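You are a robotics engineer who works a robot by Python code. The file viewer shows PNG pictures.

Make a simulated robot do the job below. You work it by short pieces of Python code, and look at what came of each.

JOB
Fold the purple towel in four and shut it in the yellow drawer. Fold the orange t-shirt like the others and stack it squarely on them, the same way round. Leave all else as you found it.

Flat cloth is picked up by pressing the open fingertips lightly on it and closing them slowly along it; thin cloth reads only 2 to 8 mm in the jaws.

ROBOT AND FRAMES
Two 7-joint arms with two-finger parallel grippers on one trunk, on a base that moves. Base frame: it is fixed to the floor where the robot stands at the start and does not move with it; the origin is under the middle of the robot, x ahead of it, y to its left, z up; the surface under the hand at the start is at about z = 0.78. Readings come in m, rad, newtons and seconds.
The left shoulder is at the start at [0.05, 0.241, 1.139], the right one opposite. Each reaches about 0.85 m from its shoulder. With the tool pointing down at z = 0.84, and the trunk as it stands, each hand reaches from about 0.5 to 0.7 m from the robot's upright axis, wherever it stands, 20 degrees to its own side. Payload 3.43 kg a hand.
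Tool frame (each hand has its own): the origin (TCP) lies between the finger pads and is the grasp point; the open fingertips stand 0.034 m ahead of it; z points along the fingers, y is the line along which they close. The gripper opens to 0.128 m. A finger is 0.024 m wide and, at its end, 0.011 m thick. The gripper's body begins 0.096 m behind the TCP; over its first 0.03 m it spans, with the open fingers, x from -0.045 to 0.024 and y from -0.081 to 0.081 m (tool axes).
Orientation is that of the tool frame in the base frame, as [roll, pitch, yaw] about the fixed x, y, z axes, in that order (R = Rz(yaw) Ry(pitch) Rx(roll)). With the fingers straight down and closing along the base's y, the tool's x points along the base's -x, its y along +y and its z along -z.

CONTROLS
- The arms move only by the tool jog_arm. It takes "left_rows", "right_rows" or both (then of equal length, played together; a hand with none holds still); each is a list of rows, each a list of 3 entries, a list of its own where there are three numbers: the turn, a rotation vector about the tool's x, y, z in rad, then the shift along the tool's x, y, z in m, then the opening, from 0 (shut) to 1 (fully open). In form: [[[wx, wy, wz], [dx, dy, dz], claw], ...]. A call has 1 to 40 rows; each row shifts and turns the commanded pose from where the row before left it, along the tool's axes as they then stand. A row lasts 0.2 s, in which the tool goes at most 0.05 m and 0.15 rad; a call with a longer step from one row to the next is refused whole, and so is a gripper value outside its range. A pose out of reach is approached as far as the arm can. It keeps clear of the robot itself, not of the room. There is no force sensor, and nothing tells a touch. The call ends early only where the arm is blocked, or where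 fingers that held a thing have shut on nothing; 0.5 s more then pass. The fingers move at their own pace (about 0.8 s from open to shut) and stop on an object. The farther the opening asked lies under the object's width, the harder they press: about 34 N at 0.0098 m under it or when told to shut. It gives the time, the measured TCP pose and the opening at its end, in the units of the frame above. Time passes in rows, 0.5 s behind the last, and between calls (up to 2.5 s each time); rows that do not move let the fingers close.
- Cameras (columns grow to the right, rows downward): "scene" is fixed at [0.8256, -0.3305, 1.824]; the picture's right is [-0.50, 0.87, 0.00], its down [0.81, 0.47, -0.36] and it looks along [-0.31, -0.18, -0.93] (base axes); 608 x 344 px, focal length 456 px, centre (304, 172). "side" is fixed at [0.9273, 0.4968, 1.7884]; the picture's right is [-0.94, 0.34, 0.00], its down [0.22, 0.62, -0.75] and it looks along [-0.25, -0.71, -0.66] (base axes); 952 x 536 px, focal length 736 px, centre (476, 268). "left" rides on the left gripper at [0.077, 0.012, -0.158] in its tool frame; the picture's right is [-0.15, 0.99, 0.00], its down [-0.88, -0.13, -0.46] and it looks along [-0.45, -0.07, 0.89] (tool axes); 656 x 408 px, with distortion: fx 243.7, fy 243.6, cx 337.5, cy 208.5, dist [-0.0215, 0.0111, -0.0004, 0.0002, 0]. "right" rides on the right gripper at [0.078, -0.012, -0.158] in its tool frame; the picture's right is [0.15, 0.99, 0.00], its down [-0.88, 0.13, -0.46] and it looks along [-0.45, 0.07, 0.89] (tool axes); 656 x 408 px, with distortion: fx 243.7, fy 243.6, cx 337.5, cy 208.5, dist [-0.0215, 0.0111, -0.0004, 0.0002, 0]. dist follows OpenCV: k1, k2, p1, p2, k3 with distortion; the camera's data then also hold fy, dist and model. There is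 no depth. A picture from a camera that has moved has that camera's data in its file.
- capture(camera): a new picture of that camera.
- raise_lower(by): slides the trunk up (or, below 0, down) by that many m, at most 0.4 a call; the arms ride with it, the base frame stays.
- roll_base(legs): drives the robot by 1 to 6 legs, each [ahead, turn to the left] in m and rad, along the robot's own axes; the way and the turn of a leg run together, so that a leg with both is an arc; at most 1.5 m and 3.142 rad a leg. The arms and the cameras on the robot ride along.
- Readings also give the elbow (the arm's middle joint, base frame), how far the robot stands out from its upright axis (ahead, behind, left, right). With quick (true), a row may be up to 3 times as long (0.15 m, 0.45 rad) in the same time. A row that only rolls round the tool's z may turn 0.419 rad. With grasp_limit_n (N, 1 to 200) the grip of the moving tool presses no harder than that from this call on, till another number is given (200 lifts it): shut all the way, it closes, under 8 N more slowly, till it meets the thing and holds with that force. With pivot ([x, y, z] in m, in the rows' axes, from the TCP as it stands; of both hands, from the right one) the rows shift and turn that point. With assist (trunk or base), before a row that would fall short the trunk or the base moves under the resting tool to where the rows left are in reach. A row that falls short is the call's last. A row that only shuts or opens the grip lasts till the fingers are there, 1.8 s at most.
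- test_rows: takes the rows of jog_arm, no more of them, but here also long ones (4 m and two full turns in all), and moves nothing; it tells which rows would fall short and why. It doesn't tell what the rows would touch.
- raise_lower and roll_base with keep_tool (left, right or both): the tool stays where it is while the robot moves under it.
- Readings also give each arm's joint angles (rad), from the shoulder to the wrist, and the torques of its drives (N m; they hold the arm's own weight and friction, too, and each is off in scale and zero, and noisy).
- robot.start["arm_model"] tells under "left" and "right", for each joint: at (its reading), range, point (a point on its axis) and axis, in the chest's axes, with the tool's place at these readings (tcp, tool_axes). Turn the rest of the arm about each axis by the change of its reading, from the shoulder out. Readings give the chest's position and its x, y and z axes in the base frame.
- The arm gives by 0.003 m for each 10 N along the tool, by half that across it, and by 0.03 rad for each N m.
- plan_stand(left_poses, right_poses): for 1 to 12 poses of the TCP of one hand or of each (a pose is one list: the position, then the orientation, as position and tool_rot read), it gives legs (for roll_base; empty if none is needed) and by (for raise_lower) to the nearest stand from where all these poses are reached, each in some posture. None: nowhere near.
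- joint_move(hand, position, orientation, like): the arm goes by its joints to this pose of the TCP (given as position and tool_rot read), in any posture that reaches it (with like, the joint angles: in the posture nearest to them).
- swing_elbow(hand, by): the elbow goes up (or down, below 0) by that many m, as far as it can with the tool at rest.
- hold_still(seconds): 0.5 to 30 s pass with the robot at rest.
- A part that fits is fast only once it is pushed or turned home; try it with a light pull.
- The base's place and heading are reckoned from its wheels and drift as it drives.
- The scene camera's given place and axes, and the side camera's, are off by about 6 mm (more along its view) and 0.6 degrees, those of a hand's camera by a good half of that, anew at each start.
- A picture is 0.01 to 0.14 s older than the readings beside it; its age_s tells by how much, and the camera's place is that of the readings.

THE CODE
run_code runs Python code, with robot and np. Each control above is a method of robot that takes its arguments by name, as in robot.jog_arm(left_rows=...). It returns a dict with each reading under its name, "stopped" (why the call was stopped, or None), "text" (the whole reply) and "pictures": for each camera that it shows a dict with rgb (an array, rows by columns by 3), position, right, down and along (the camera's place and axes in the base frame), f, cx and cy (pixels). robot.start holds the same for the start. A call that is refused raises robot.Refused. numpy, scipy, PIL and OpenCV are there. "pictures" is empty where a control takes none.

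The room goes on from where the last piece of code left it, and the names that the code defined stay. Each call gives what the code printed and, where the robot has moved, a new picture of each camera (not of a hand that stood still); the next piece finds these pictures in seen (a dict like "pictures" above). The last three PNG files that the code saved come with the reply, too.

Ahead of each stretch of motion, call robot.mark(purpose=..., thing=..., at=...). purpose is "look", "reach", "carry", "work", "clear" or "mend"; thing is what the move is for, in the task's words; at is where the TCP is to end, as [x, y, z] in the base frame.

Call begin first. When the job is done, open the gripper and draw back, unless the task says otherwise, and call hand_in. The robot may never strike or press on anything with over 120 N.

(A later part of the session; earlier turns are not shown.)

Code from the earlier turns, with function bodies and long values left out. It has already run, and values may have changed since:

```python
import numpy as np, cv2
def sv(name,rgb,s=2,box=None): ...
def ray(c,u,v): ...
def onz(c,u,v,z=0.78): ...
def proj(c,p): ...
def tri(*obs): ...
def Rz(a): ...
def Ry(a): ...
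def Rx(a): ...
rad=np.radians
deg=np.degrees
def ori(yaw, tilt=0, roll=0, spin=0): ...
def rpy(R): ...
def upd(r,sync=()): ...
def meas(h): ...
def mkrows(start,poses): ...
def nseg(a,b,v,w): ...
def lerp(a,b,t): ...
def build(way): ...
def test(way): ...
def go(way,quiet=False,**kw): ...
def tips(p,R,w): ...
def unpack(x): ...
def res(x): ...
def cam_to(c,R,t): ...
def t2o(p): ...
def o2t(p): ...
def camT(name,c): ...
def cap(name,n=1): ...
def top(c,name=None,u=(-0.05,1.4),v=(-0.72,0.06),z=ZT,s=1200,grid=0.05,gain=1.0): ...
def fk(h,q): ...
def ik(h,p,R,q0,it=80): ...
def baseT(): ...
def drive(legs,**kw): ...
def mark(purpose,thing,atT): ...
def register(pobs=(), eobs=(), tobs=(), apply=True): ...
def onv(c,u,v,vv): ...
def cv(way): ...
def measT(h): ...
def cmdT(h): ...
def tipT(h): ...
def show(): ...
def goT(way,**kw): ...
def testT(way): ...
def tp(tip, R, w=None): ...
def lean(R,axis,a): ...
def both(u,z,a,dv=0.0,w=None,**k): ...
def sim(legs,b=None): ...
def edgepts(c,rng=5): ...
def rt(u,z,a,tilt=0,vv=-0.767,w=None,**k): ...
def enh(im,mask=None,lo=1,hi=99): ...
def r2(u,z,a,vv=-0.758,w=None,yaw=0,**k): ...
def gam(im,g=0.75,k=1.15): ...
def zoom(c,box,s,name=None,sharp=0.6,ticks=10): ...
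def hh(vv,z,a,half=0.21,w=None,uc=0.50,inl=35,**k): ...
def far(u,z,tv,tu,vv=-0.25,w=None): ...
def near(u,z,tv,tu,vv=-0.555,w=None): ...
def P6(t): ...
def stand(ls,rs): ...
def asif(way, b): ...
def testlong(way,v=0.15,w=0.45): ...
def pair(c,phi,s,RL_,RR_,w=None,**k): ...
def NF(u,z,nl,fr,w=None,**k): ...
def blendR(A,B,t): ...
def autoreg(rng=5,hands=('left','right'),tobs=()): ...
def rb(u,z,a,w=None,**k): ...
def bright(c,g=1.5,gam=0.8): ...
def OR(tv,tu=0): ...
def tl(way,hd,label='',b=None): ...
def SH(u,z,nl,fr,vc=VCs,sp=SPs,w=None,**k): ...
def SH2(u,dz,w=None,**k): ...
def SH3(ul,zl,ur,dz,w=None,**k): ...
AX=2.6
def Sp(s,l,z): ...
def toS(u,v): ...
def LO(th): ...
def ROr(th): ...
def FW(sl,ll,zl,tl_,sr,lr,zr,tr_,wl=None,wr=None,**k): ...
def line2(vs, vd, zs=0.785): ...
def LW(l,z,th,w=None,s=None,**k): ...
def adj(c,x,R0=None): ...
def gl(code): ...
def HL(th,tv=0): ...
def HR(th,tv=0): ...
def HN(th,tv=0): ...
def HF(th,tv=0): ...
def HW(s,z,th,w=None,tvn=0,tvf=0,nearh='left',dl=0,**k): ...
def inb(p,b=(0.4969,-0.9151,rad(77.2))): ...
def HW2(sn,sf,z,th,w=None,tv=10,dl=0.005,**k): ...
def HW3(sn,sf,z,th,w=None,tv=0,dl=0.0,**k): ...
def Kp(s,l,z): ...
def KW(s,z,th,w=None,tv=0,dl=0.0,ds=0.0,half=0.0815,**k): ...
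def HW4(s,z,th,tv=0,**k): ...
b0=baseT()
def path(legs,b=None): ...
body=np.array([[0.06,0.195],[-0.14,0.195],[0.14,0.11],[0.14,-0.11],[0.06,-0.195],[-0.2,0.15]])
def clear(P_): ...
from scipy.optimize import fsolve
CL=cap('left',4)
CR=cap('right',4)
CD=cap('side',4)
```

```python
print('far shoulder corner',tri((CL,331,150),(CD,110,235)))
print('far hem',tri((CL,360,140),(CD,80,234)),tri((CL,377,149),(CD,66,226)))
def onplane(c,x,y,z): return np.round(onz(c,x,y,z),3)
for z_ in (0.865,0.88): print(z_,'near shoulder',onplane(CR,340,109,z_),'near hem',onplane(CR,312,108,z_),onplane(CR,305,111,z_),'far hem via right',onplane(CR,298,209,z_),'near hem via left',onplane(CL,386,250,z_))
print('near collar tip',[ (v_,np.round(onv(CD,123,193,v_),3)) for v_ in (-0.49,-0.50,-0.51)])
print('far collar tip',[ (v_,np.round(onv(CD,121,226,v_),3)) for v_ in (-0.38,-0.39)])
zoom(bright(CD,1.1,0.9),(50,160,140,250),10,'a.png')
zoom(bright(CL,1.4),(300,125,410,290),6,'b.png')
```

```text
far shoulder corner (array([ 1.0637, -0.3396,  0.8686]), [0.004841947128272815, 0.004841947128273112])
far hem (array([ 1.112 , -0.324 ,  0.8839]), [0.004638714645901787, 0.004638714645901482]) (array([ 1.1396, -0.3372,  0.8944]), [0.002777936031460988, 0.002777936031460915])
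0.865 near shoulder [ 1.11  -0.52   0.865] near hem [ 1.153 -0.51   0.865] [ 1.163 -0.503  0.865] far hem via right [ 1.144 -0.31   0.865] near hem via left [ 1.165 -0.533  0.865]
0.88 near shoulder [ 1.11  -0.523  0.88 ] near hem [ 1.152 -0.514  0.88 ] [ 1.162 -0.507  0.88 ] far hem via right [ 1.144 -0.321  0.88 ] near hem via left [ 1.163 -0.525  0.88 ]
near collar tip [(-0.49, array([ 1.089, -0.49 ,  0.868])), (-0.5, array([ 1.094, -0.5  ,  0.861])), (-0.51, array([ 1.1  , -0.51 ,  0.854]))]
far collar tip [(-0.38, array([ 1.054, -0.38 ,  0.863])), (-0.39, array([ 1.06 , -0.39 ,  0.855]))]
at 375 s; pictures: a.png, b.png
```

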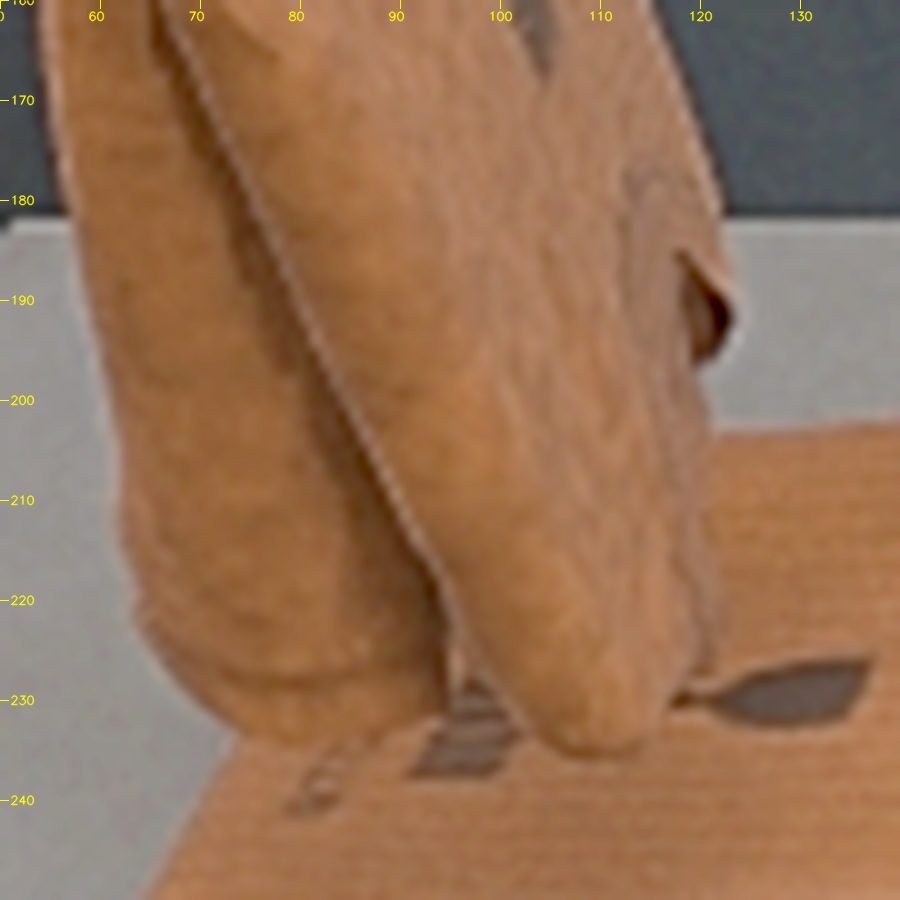

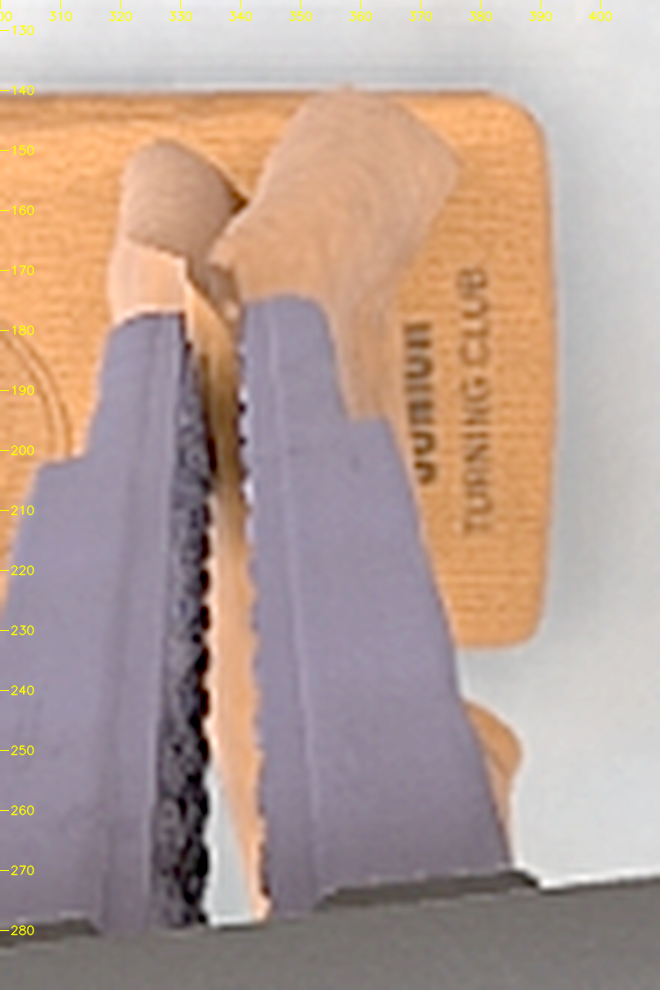

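```python
KA=2.6; K0=np.array([1.063,-0.427])
def KW(s,z,th,w=None,tv=0,dl=0.0,ds=-0.003,half=0.0805,**k):
    zz=z+0.012*abs(np.sin(rad(tv))); Q=Rz(rad(KA-AX))
    d=dict(right=tp(Kp(s+ds,-half+dl,zz),Q@HN(th,tv),w),left=tp(Kp(s-ds,half+dl,zz),Q@HF(th,tv),w)); d.update(k); return d
w1=[KW(-0.02,1.09,0,tv=7,v=0.02),KW(-0.12,1.085,0,tv=4,v=0.02),KW(-0.148,1.06,0,tv=2,v=0.012),KW(-0.150,1.045,0,tv=2,v=0.008)]
w2=[KW(-0.146,1.019,0,tv=2,v=0.012),KW(-0.085,1.011,0,tv=2,v=0.015),KW(0.005,0.927,-8,tv=2,v=0.02),KW(0.090,0.845,-15,tv=3,v=0.02)]
ok=testT(w1+w2)
if ok:
    goT(w1)
    CL=cap('left',1); CR=cap('right',1); CD=cap('side',1)
    zoom(bright(CD,1.1,0.9),(50,90,250,290),5,'a.png',ticks=20)
    top(bright(CR,1.3),'b.png',u=(0.84,1.22),v=(-0.60,-0.26),z=0.825,s=2600,grid=0.02)
    top(bright(CL,1.2),'c.png',u=(0.84,1.22),v=(-0.60,-0.26),z=0.825,s=2600,grid=0.02)
```

```text
38 rows; left hand would fall short: row 35, 36, 37, 38 (row 35: the arm would meet the robot's body; short by 0.014 m and 0.017 rad; no clear posture reaches the last pose from here; it does with the base 0.3 m ahead and 0.0 to the left; it does with the tool turned by [0.227, -0.454, -0.122] rad about the base axes; with assist the robot looks for a place from which the rows are in reach)
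at 375 s; pictures: scene, side
```

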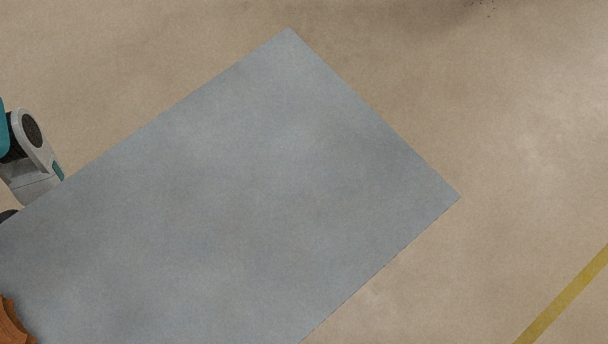

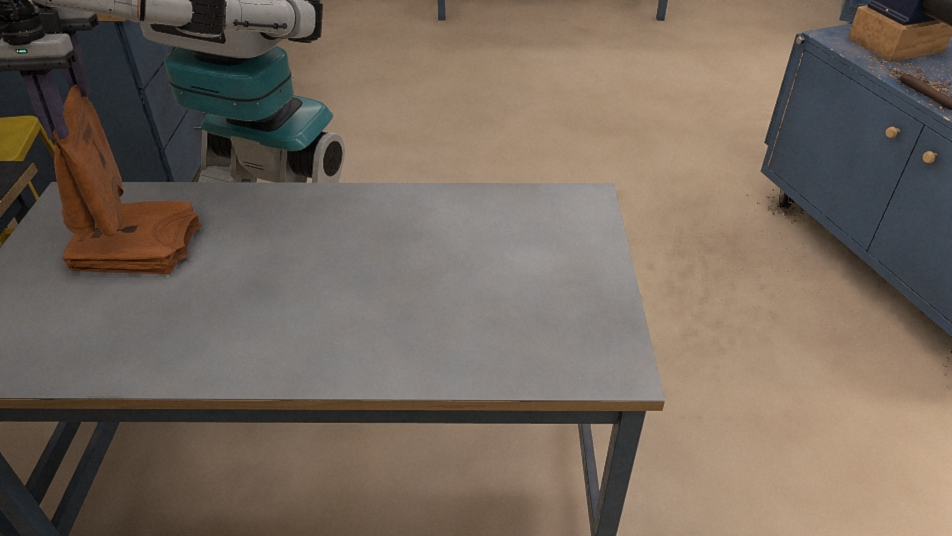

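```python
for tv in (4,8,12):
    w2=[KW(-0.146,1.019,0,tv=2,v=0.012),KW(-0.085,1.011,0,tv=2,v=0.015),KW(0.005,0.927,0,tv=tv/2,v=0.025),KW(0.090,0.845,0,tv=tv,v=0.025),KW(0.105,0.835,0,tv=tv,v=0.025)]
    ok=testT(w1+w2)
    if ok: break
print(tv)
if ok:
    goT(w1)
    CL=cap('left',1); CR=cap('right',1); CD=cap('side',1)
    zoom(bright(CD,1.1,0.9),(50,90,250,290),5,'a.png',ticks=20)
    top(bright(CR,1.3),'b.png',u=(0.84,1.22),v=(-0.60,-0.26),z=0.825,s=2600,grid=0.02)
    top(bright(CL,1.2),'c.png',u=(0.84,1.22),v=(-0.60,-0.26),z=0.825,s=2600,grid=0.02)
```

```text
35 rows; left hand would fall short: row 35 (row 35: the arm would meet the robot's body; short by 0.006 m and 0.0 rad; no clear posture reaches the last pose from here; it does with the base 0.1 m ahead and 0.0 to the left; it does with the tool turned by [0.122, -0.227, -0.017] rad about the base axes; with assist the robot looks for a place from which the rows are in reach)
35 rows; every row is in reach
8
left tip [ 0.9118 -0.3536  1.0458] err [-0.6 -0.4  0.4] rot 0.001 w 0.0067 q [ 1.96  0.63 -1.6   1.44  1.83 -1.8  -1.89] elb [ 0.65 -0.48  1.24]
right tip [ 0.9132 -0.5145  1.0459] err [-0.7 -0.3  0.5] rot 0.004 w 0.0067 q [ 2.02 -0.22 -1.48  1.25  1.96 -1.67  1.11] elb [ 1.18 -0.66  1.27]
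t 378.6 chest z 1.1408
at 380 s; pictures: scene, right, left, side, a.png, b.png, c.png
```

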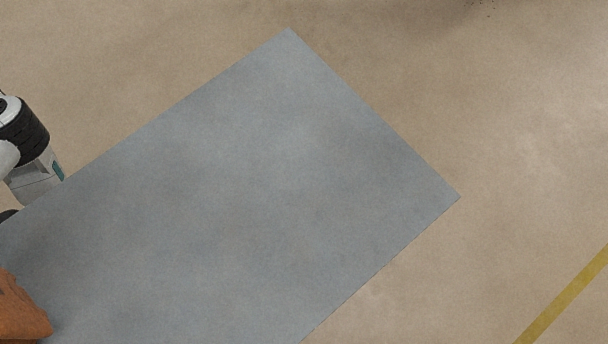

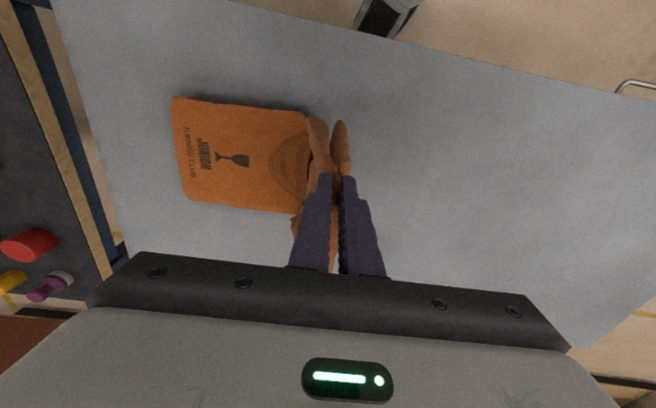

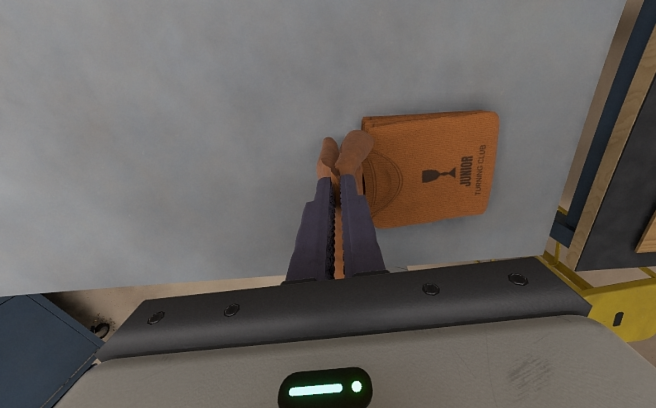

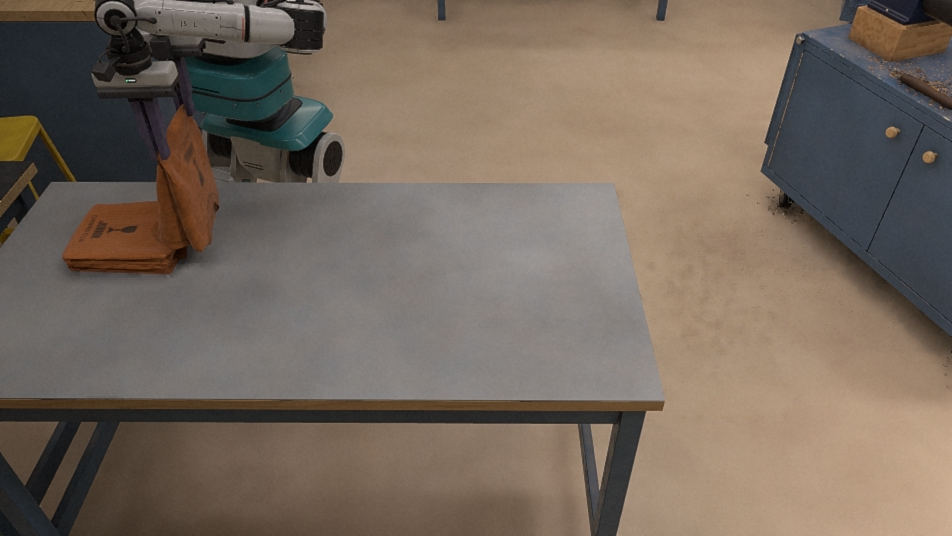

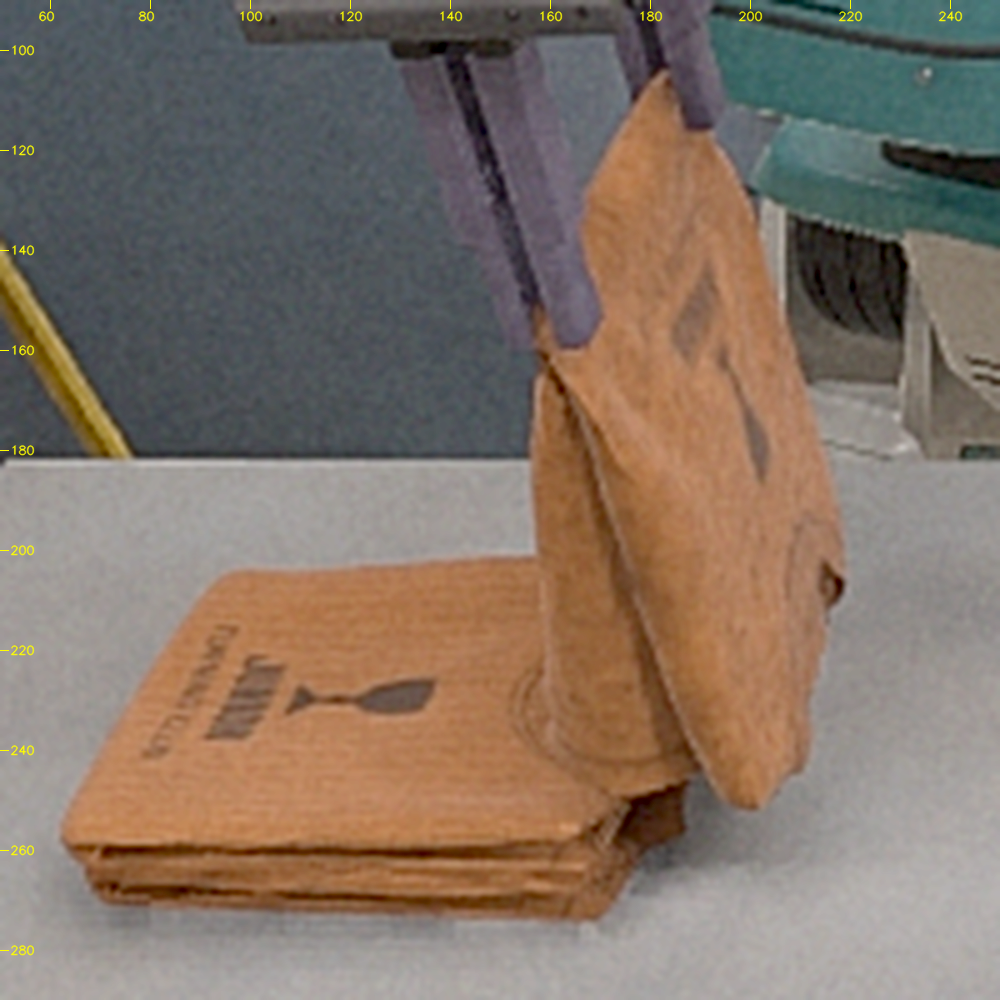

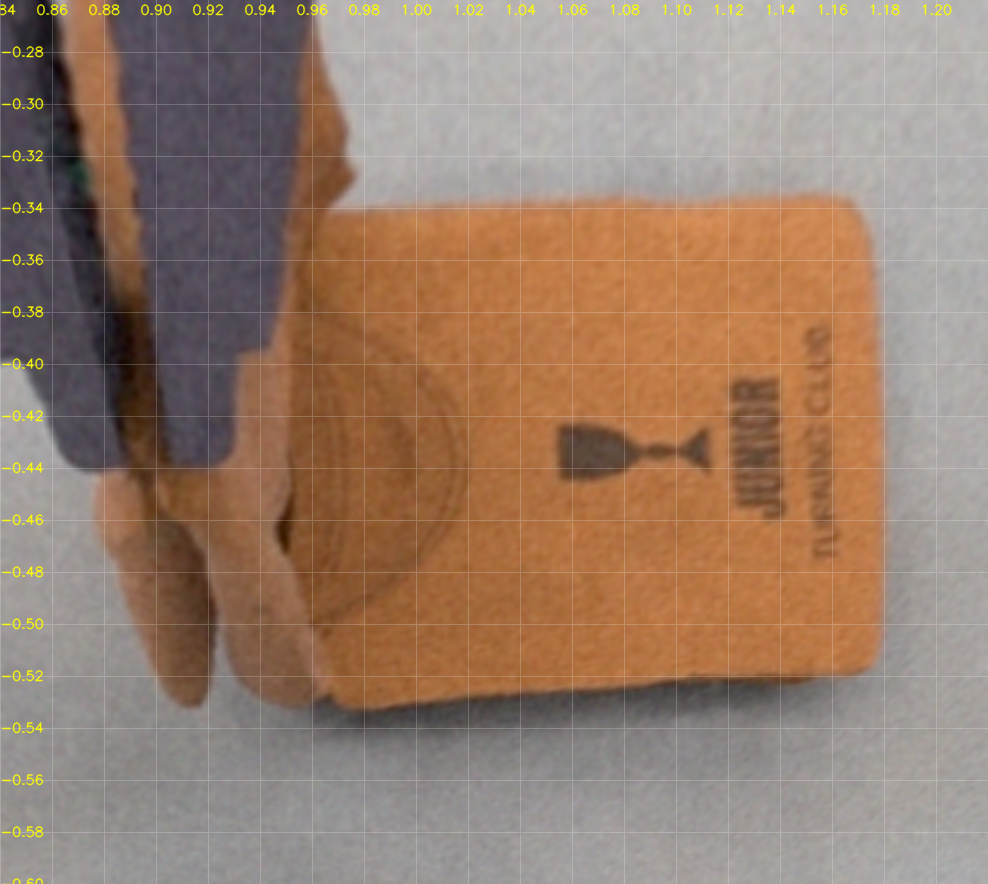

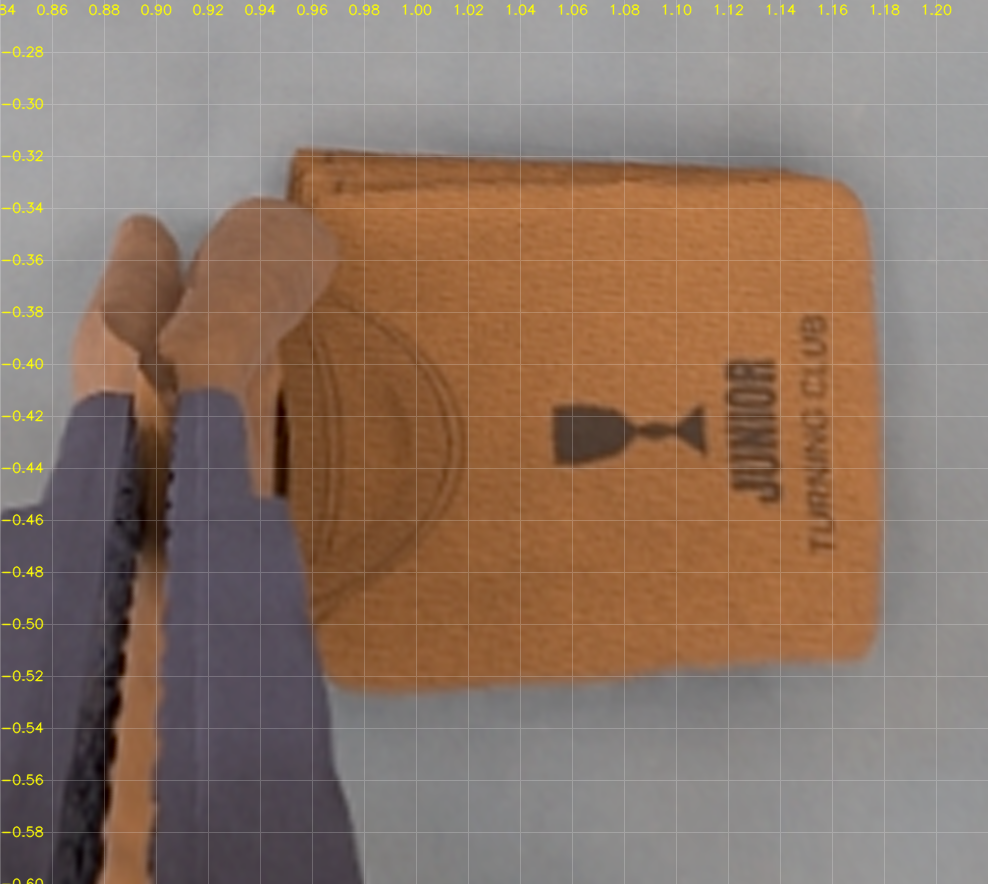

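```python
w2=[KW(-0.138,1.020,0,tv=2,dl=0.002,v=0.010),KW(-0.075,1.008,0,tv=2,dl=0.002,v=0.013),KW(-0.045,0.985,0,tv=3,dl=0.001,v=0.015)]
if testT(w2):
    goT(w2)
    CL=cap('left',1); CR=cap('right',1); CD=cap('side',2)
    zoom(bright(CD,1.1,0.9),(50,110,230,290),5,'a.png',ticks=20)
    zoom(bright(CR,1.4),(240,90,420,240),6,'b.png',ticks=20)
    zoom(bright(CL,1.4),(260,100,440,250),6,'c.png',ticks=20)
```

```text
11 rows; every row is in reach
left tip [ 1.0177 -0.3475  0.985 ] err [ 0.2  0.  -0.6] rot 0.004 w 0.0067 q [ 1.84  0.34 -1.64  1.23  1.75 -1.66 -1.83] elb [ 0.74 -0.47  1.22]
right tip [ 1.0192 -0.508   0.9854] err [ 0.4  0.8 -0.2] rot 0.008 w 0.0067 q [ 1.9   0.09 -1.58  1.57  1.86 -1.57  1.06] elb [ 1.28 -0.67  1.24]
t 382.3 chest z 1.1412
at 383 s; pictures: scene, right, left, side, a.png, b.png, c.png
```

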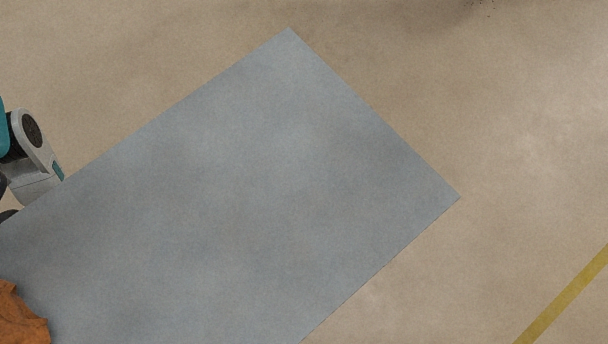

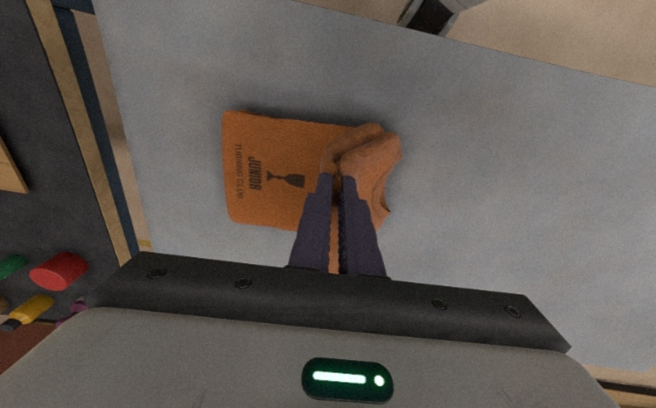

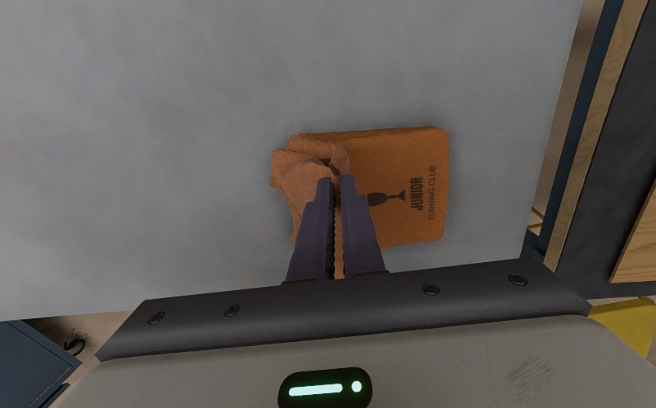

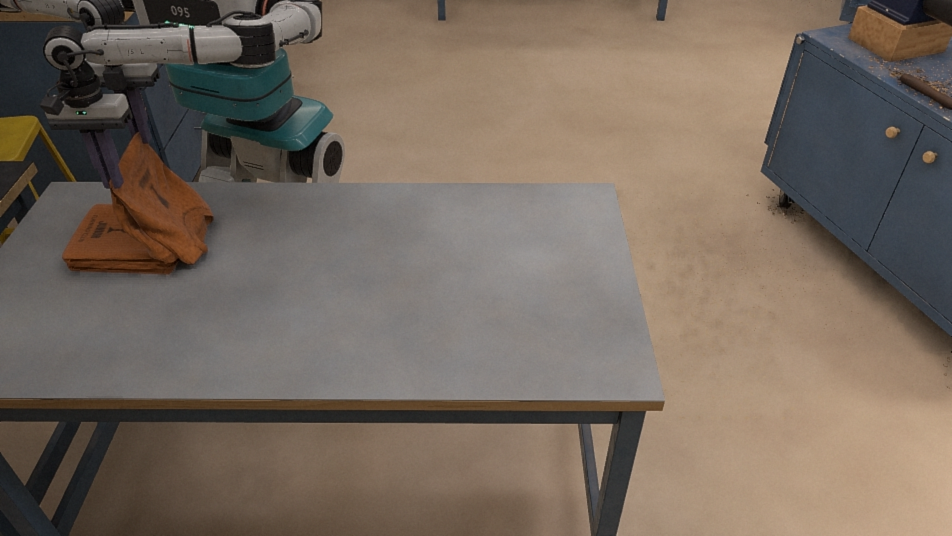

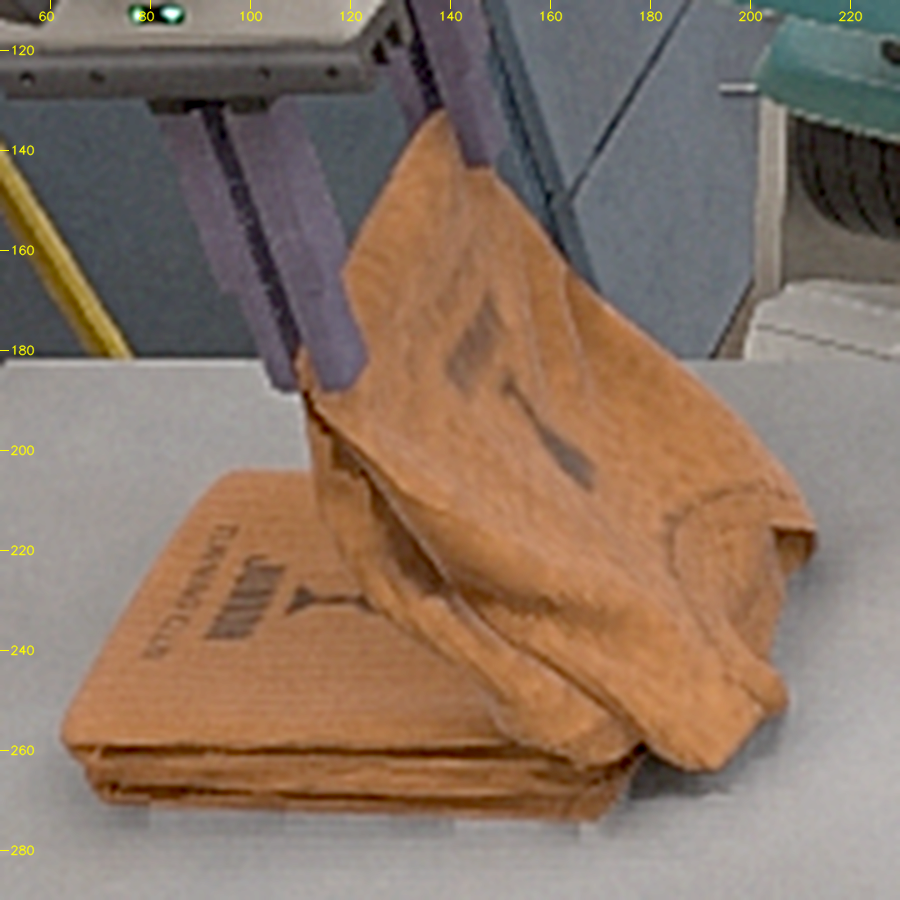

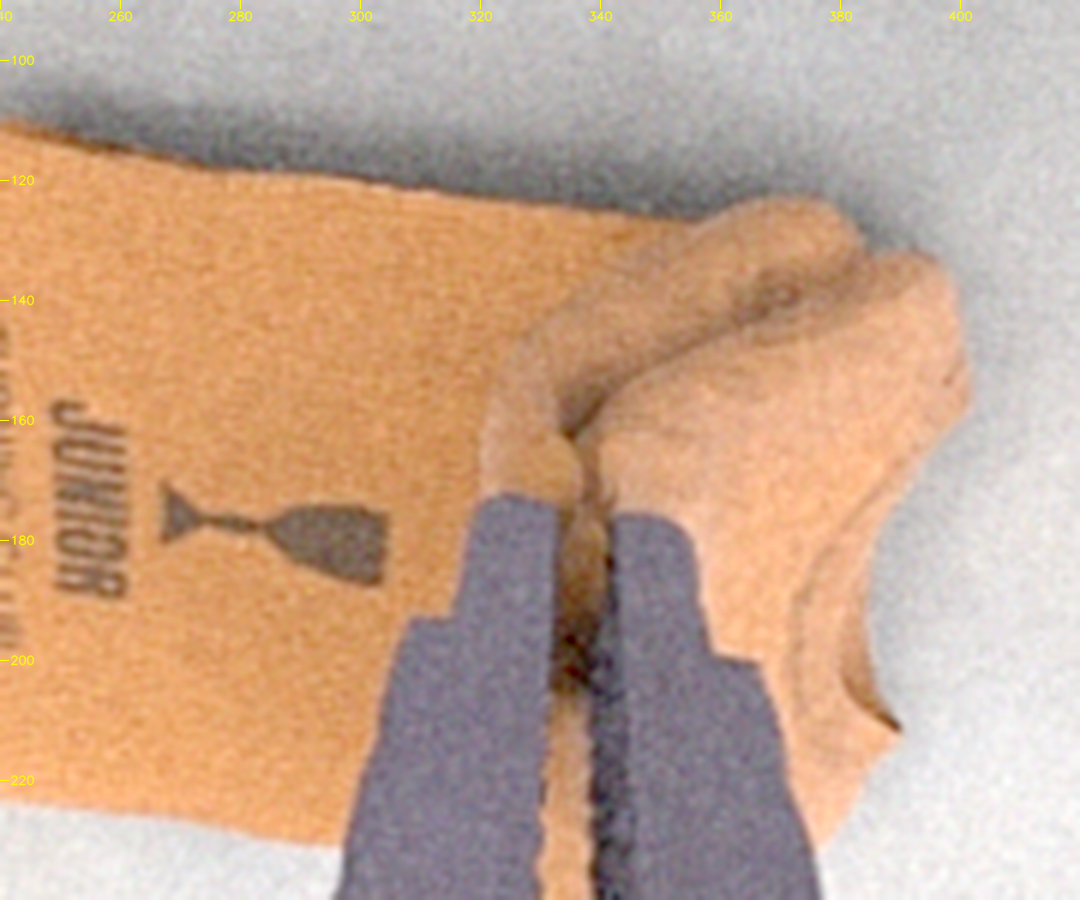

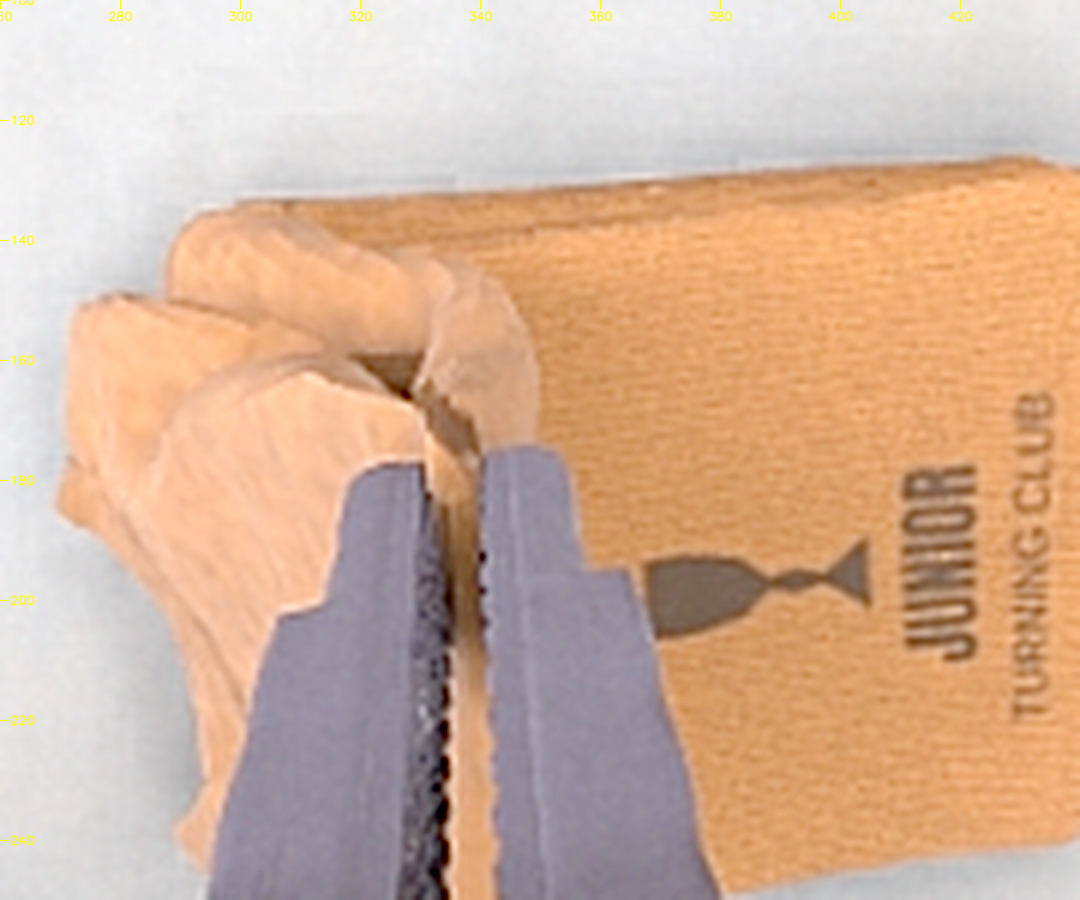

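```python
w3=[KW(0.02,0.922,0,tv=5,v=0.02),KW(0.075,0.862,0,tv=8,v=0.02),KW(0.088,0.842,0,tv=8,v=0.012)]
if testT(w3):
    goT(w3)
    CL=cap('left',2); CR=cap('right',2); CD=cap('side',3); CS=cap('scene',2)
    zoom(bright(CD,1.1,0.9),(40,150,220,290),6,'a.png',ticks=20)
    top(bright(CR,1.3),'b.png',u=(0.86,1.24),v=(-0.60,-0.26),z=0.83,s=2600,grid=0.02)
    top(bright(CL,1.2),'c.png',u=(0.86,1.24),v=(-0.60,-0.26),z=0.83,s=2600,grid=0.02)
```

```text
12 rows; every row is in reach
left tip [ 1.1499 -0.3419  0.8442] err [-0.4  0.3  0.5] rot 0.008 w 0.0067 q [ 1.58 -0.13 -1.74  0.71  1.57 -1.42 -1.87] elb [ 0.88 -0.51  1.14]
right tip [ 1.1513 -0.5033  0.8443] err [-0.3  0.2  0.7] rot 0.003 w 0.0067 q [ 1.7   0.48 -1.82  1.83  1.52 -1.28  0.94] elb [ 1.38 -0.73  1.17]
t 386.0 chest z 1.1408
at 386 s; pictures: scene, right, left, side, a.png, b.png, c.png
```

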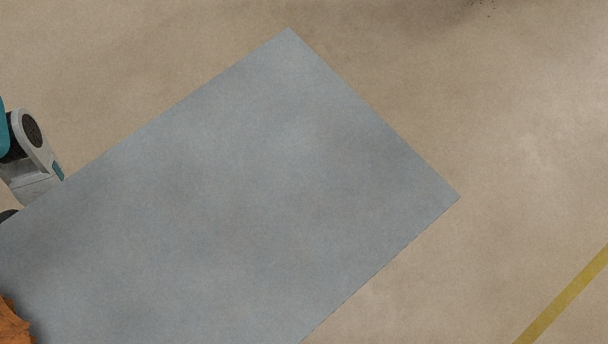

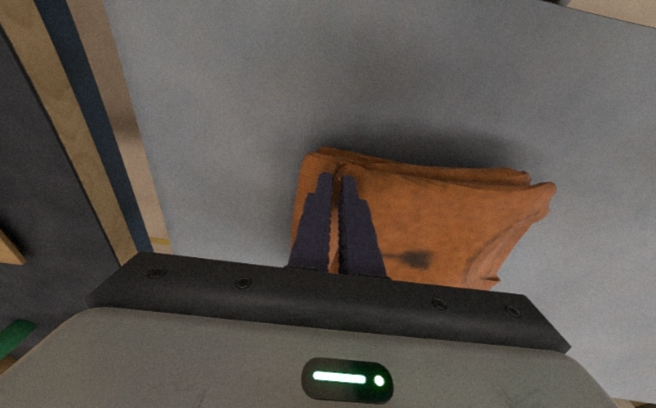

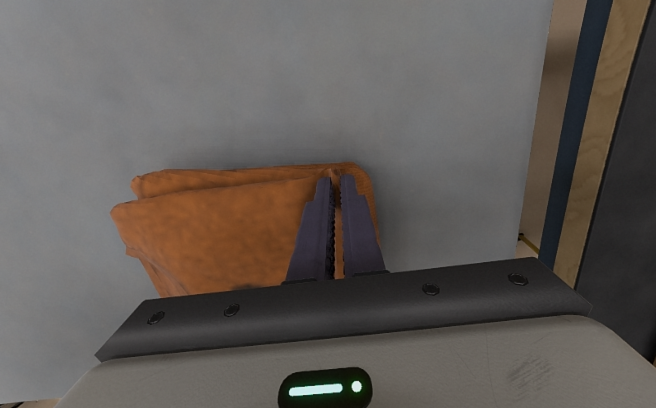

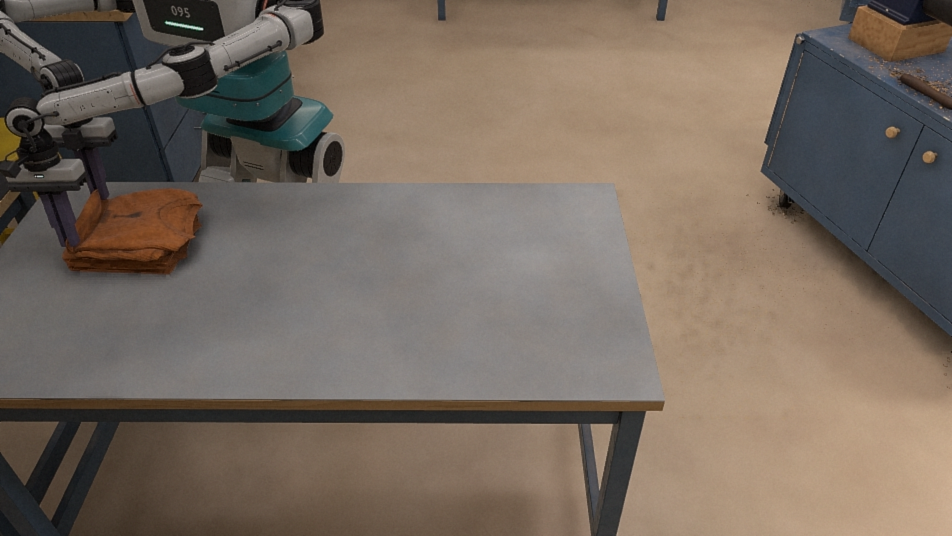

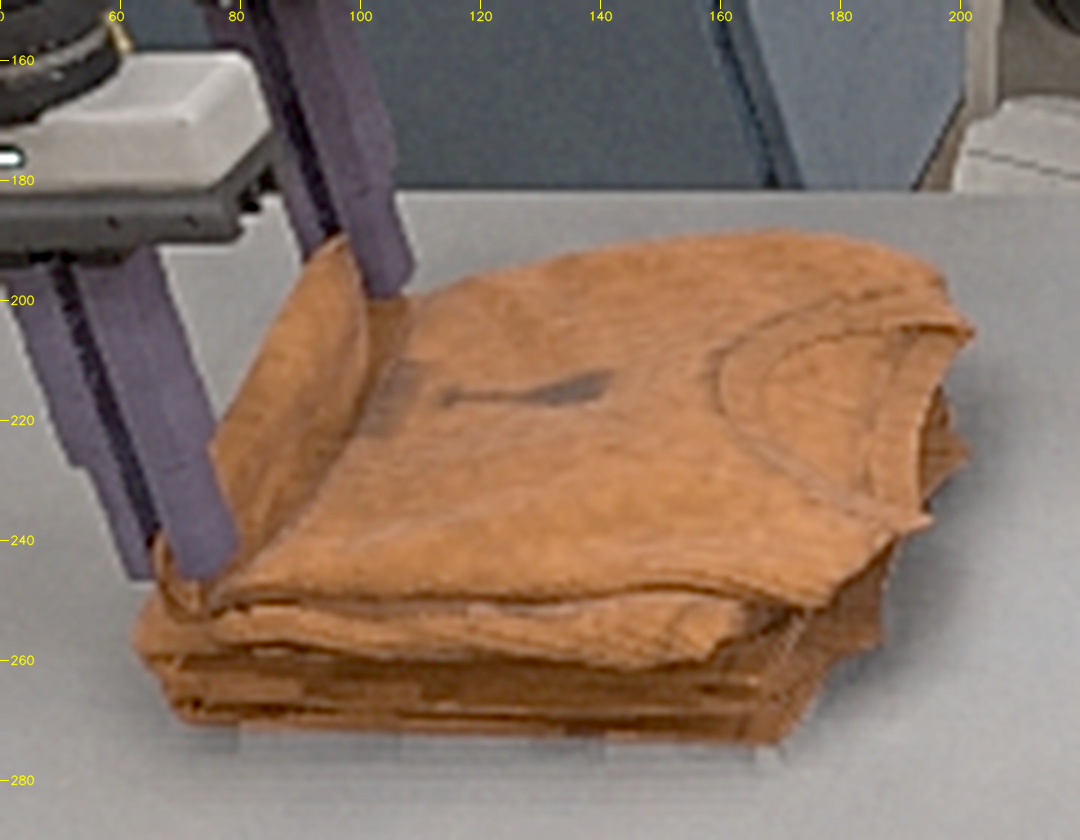

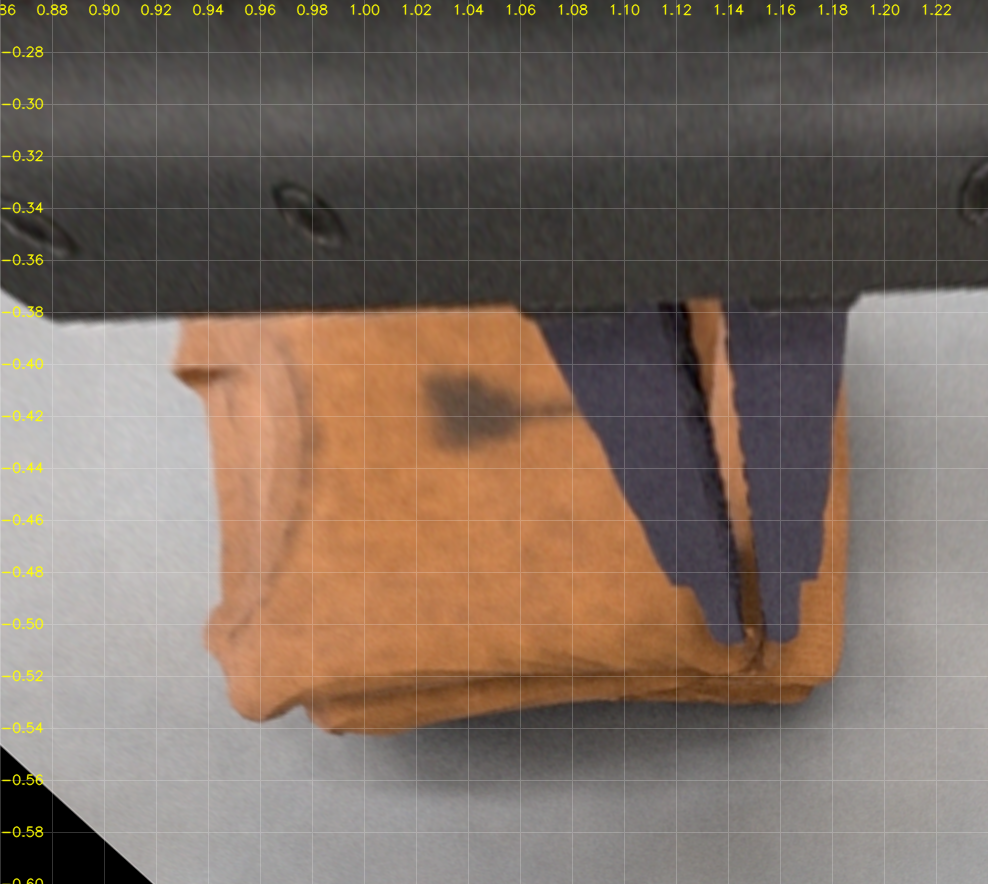

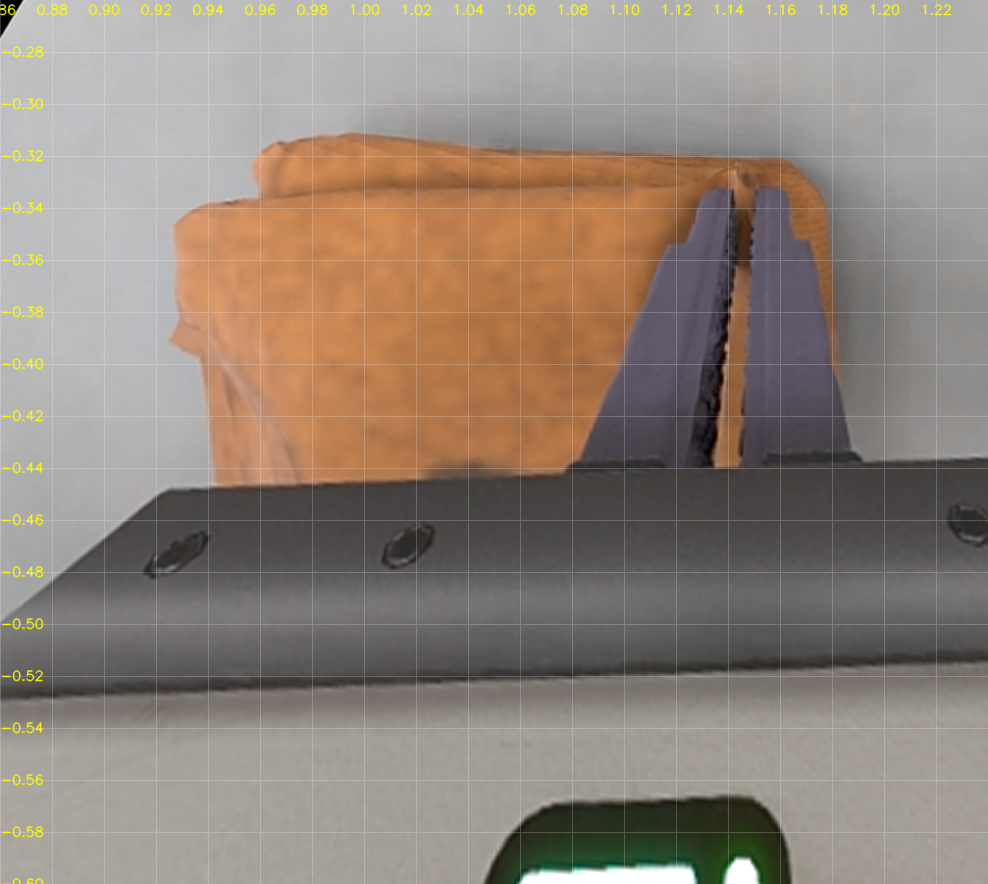

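```python
zoom(bright(CL,1.3),(100,150,220,300),6,'a.png')
zoom(bright(CR,1.4),(450,155,570,305),6,'b.png')
print('far tip',tri((CL,126,254),(CD,195,236.5)),tri((CR,498,280),(CD,195,236.5)))
print('near tip',tri((CR,551,210),(CD,202,205)))
print('far shoulder',tri((CL,111,209),(CD,177,251)))
print('near shoulder',tri((CR,555,185),(CD,196,194)))
print('far hem',tri((CL,132,179),(CD,158,259)))
```

```text
far tip (array([ 0.9169, -0.3952,  0.823 ]), [0.0009521621395664044, 0.0009521621395663285]) (array([ 0.9185, -0.3963,  0.822 ]), [0.001593782341960949, 0.0015937823419610313])
near tip (array([ 0.9331, -0.5072,  0.8247]), [0.0007888948970012769, 0.0007888948970011441])
far shoulder (array([ 0.9339, -0.3405,  0.8321]), [0.0019318370484369748, 0.0019318370484368325])
near shoulder (array([ 0.9545, -0.5367,  0.8318]), [0.0010718452055665684, 0.0010718452055667174])
far hem (array([ 0.9642, -0.3151,  0.8317]), [0.001644203935163689, 0.0016442039351636344])
at 386 s; pictures: a.png, b.png
```

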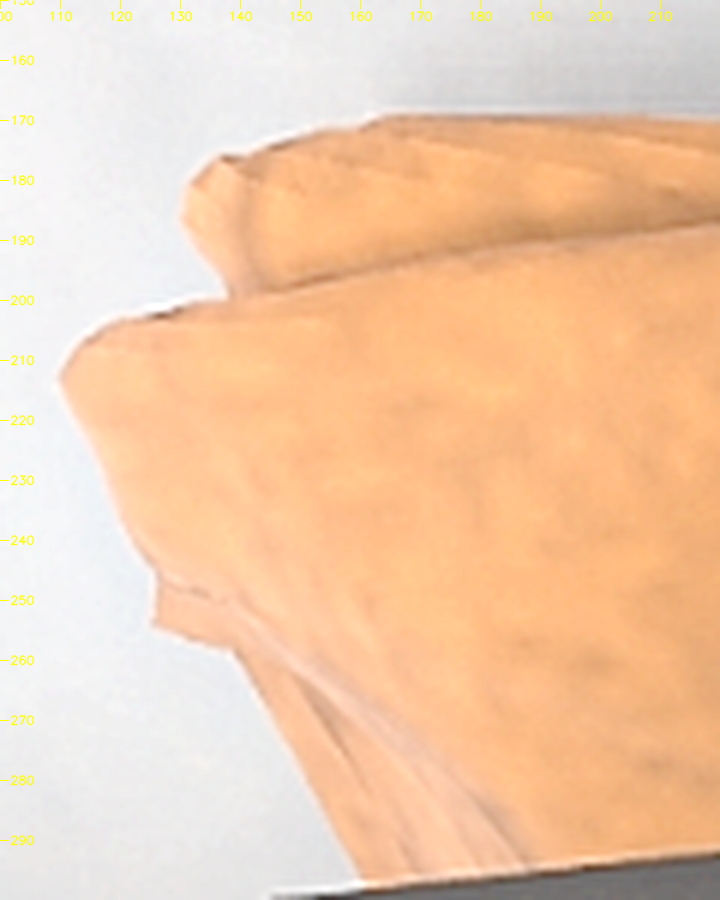

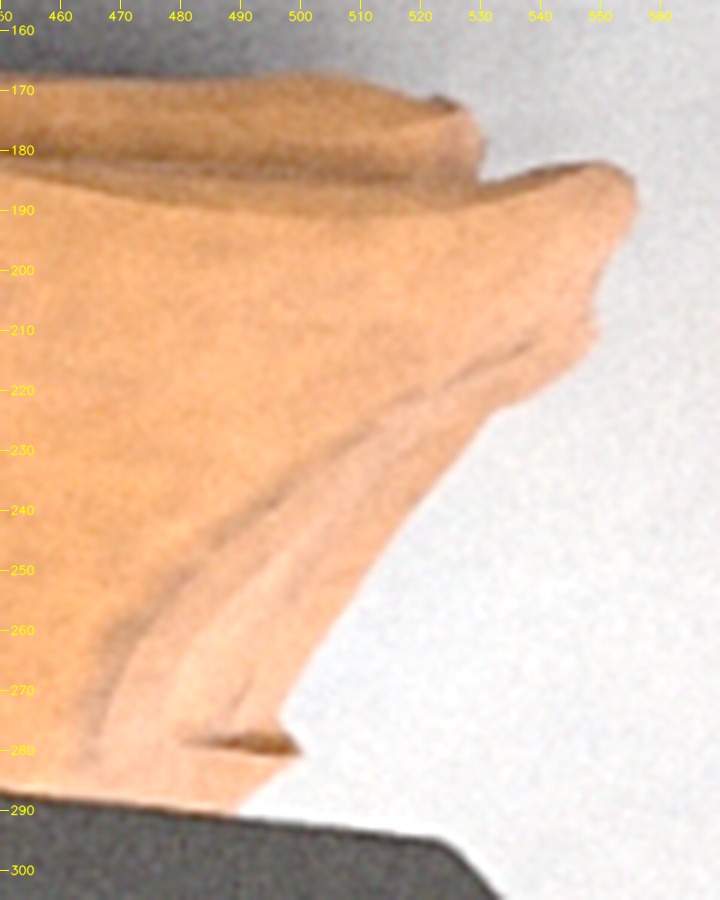

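```python
def KW2(sn,sf,z,th,w=None,tv=8,dl=0.0,**k): return KW((sn+sf)/2,z,th,w,tv,dl,ds=(sn-sf)/2,**k)
w4=[KW2(0.088,0.106,0.840,0,tv=11,v=0.006)]
if testT(w4):
    goT(w4)
    CL=cap('left',2); CR=cap('right',2); CD=cap('side',3)
    zoom(bright(CD,1.1,0.9),(40,150,220,290),6,'a.png',ticks=20)
    zoom(bright(CL,1.3),(90,150,240,310),5,'b.png')
    zoom(bright(CR,1.4),(440,150,590,310),5,'c.png')
```

```text
3 rows; every row is in reach
left tip [ 1.1649 -0.3413  0.8426] err [-0.3  0.6  0.3] rot 0.004 w 0.0067 q [ 1.57 -0.2  -1.76  0.64  1.54 -1.4  -1.87] elb [ 0.9  -0.52  1.14]
right tip [ 1.1537 -0.5032  0.8434] err [-0.8  0.3  1.1] rot 0.004 w 0.0067 q [ 1.7   0.52 -1.82  1.89  1.46 -1.25  0.98] elb [ 1.39 -0.73  1.17]
t 387.2 chest z 1.1408
at 387 s; pictures: scene, left, side, a.png, b.png, c.png
```

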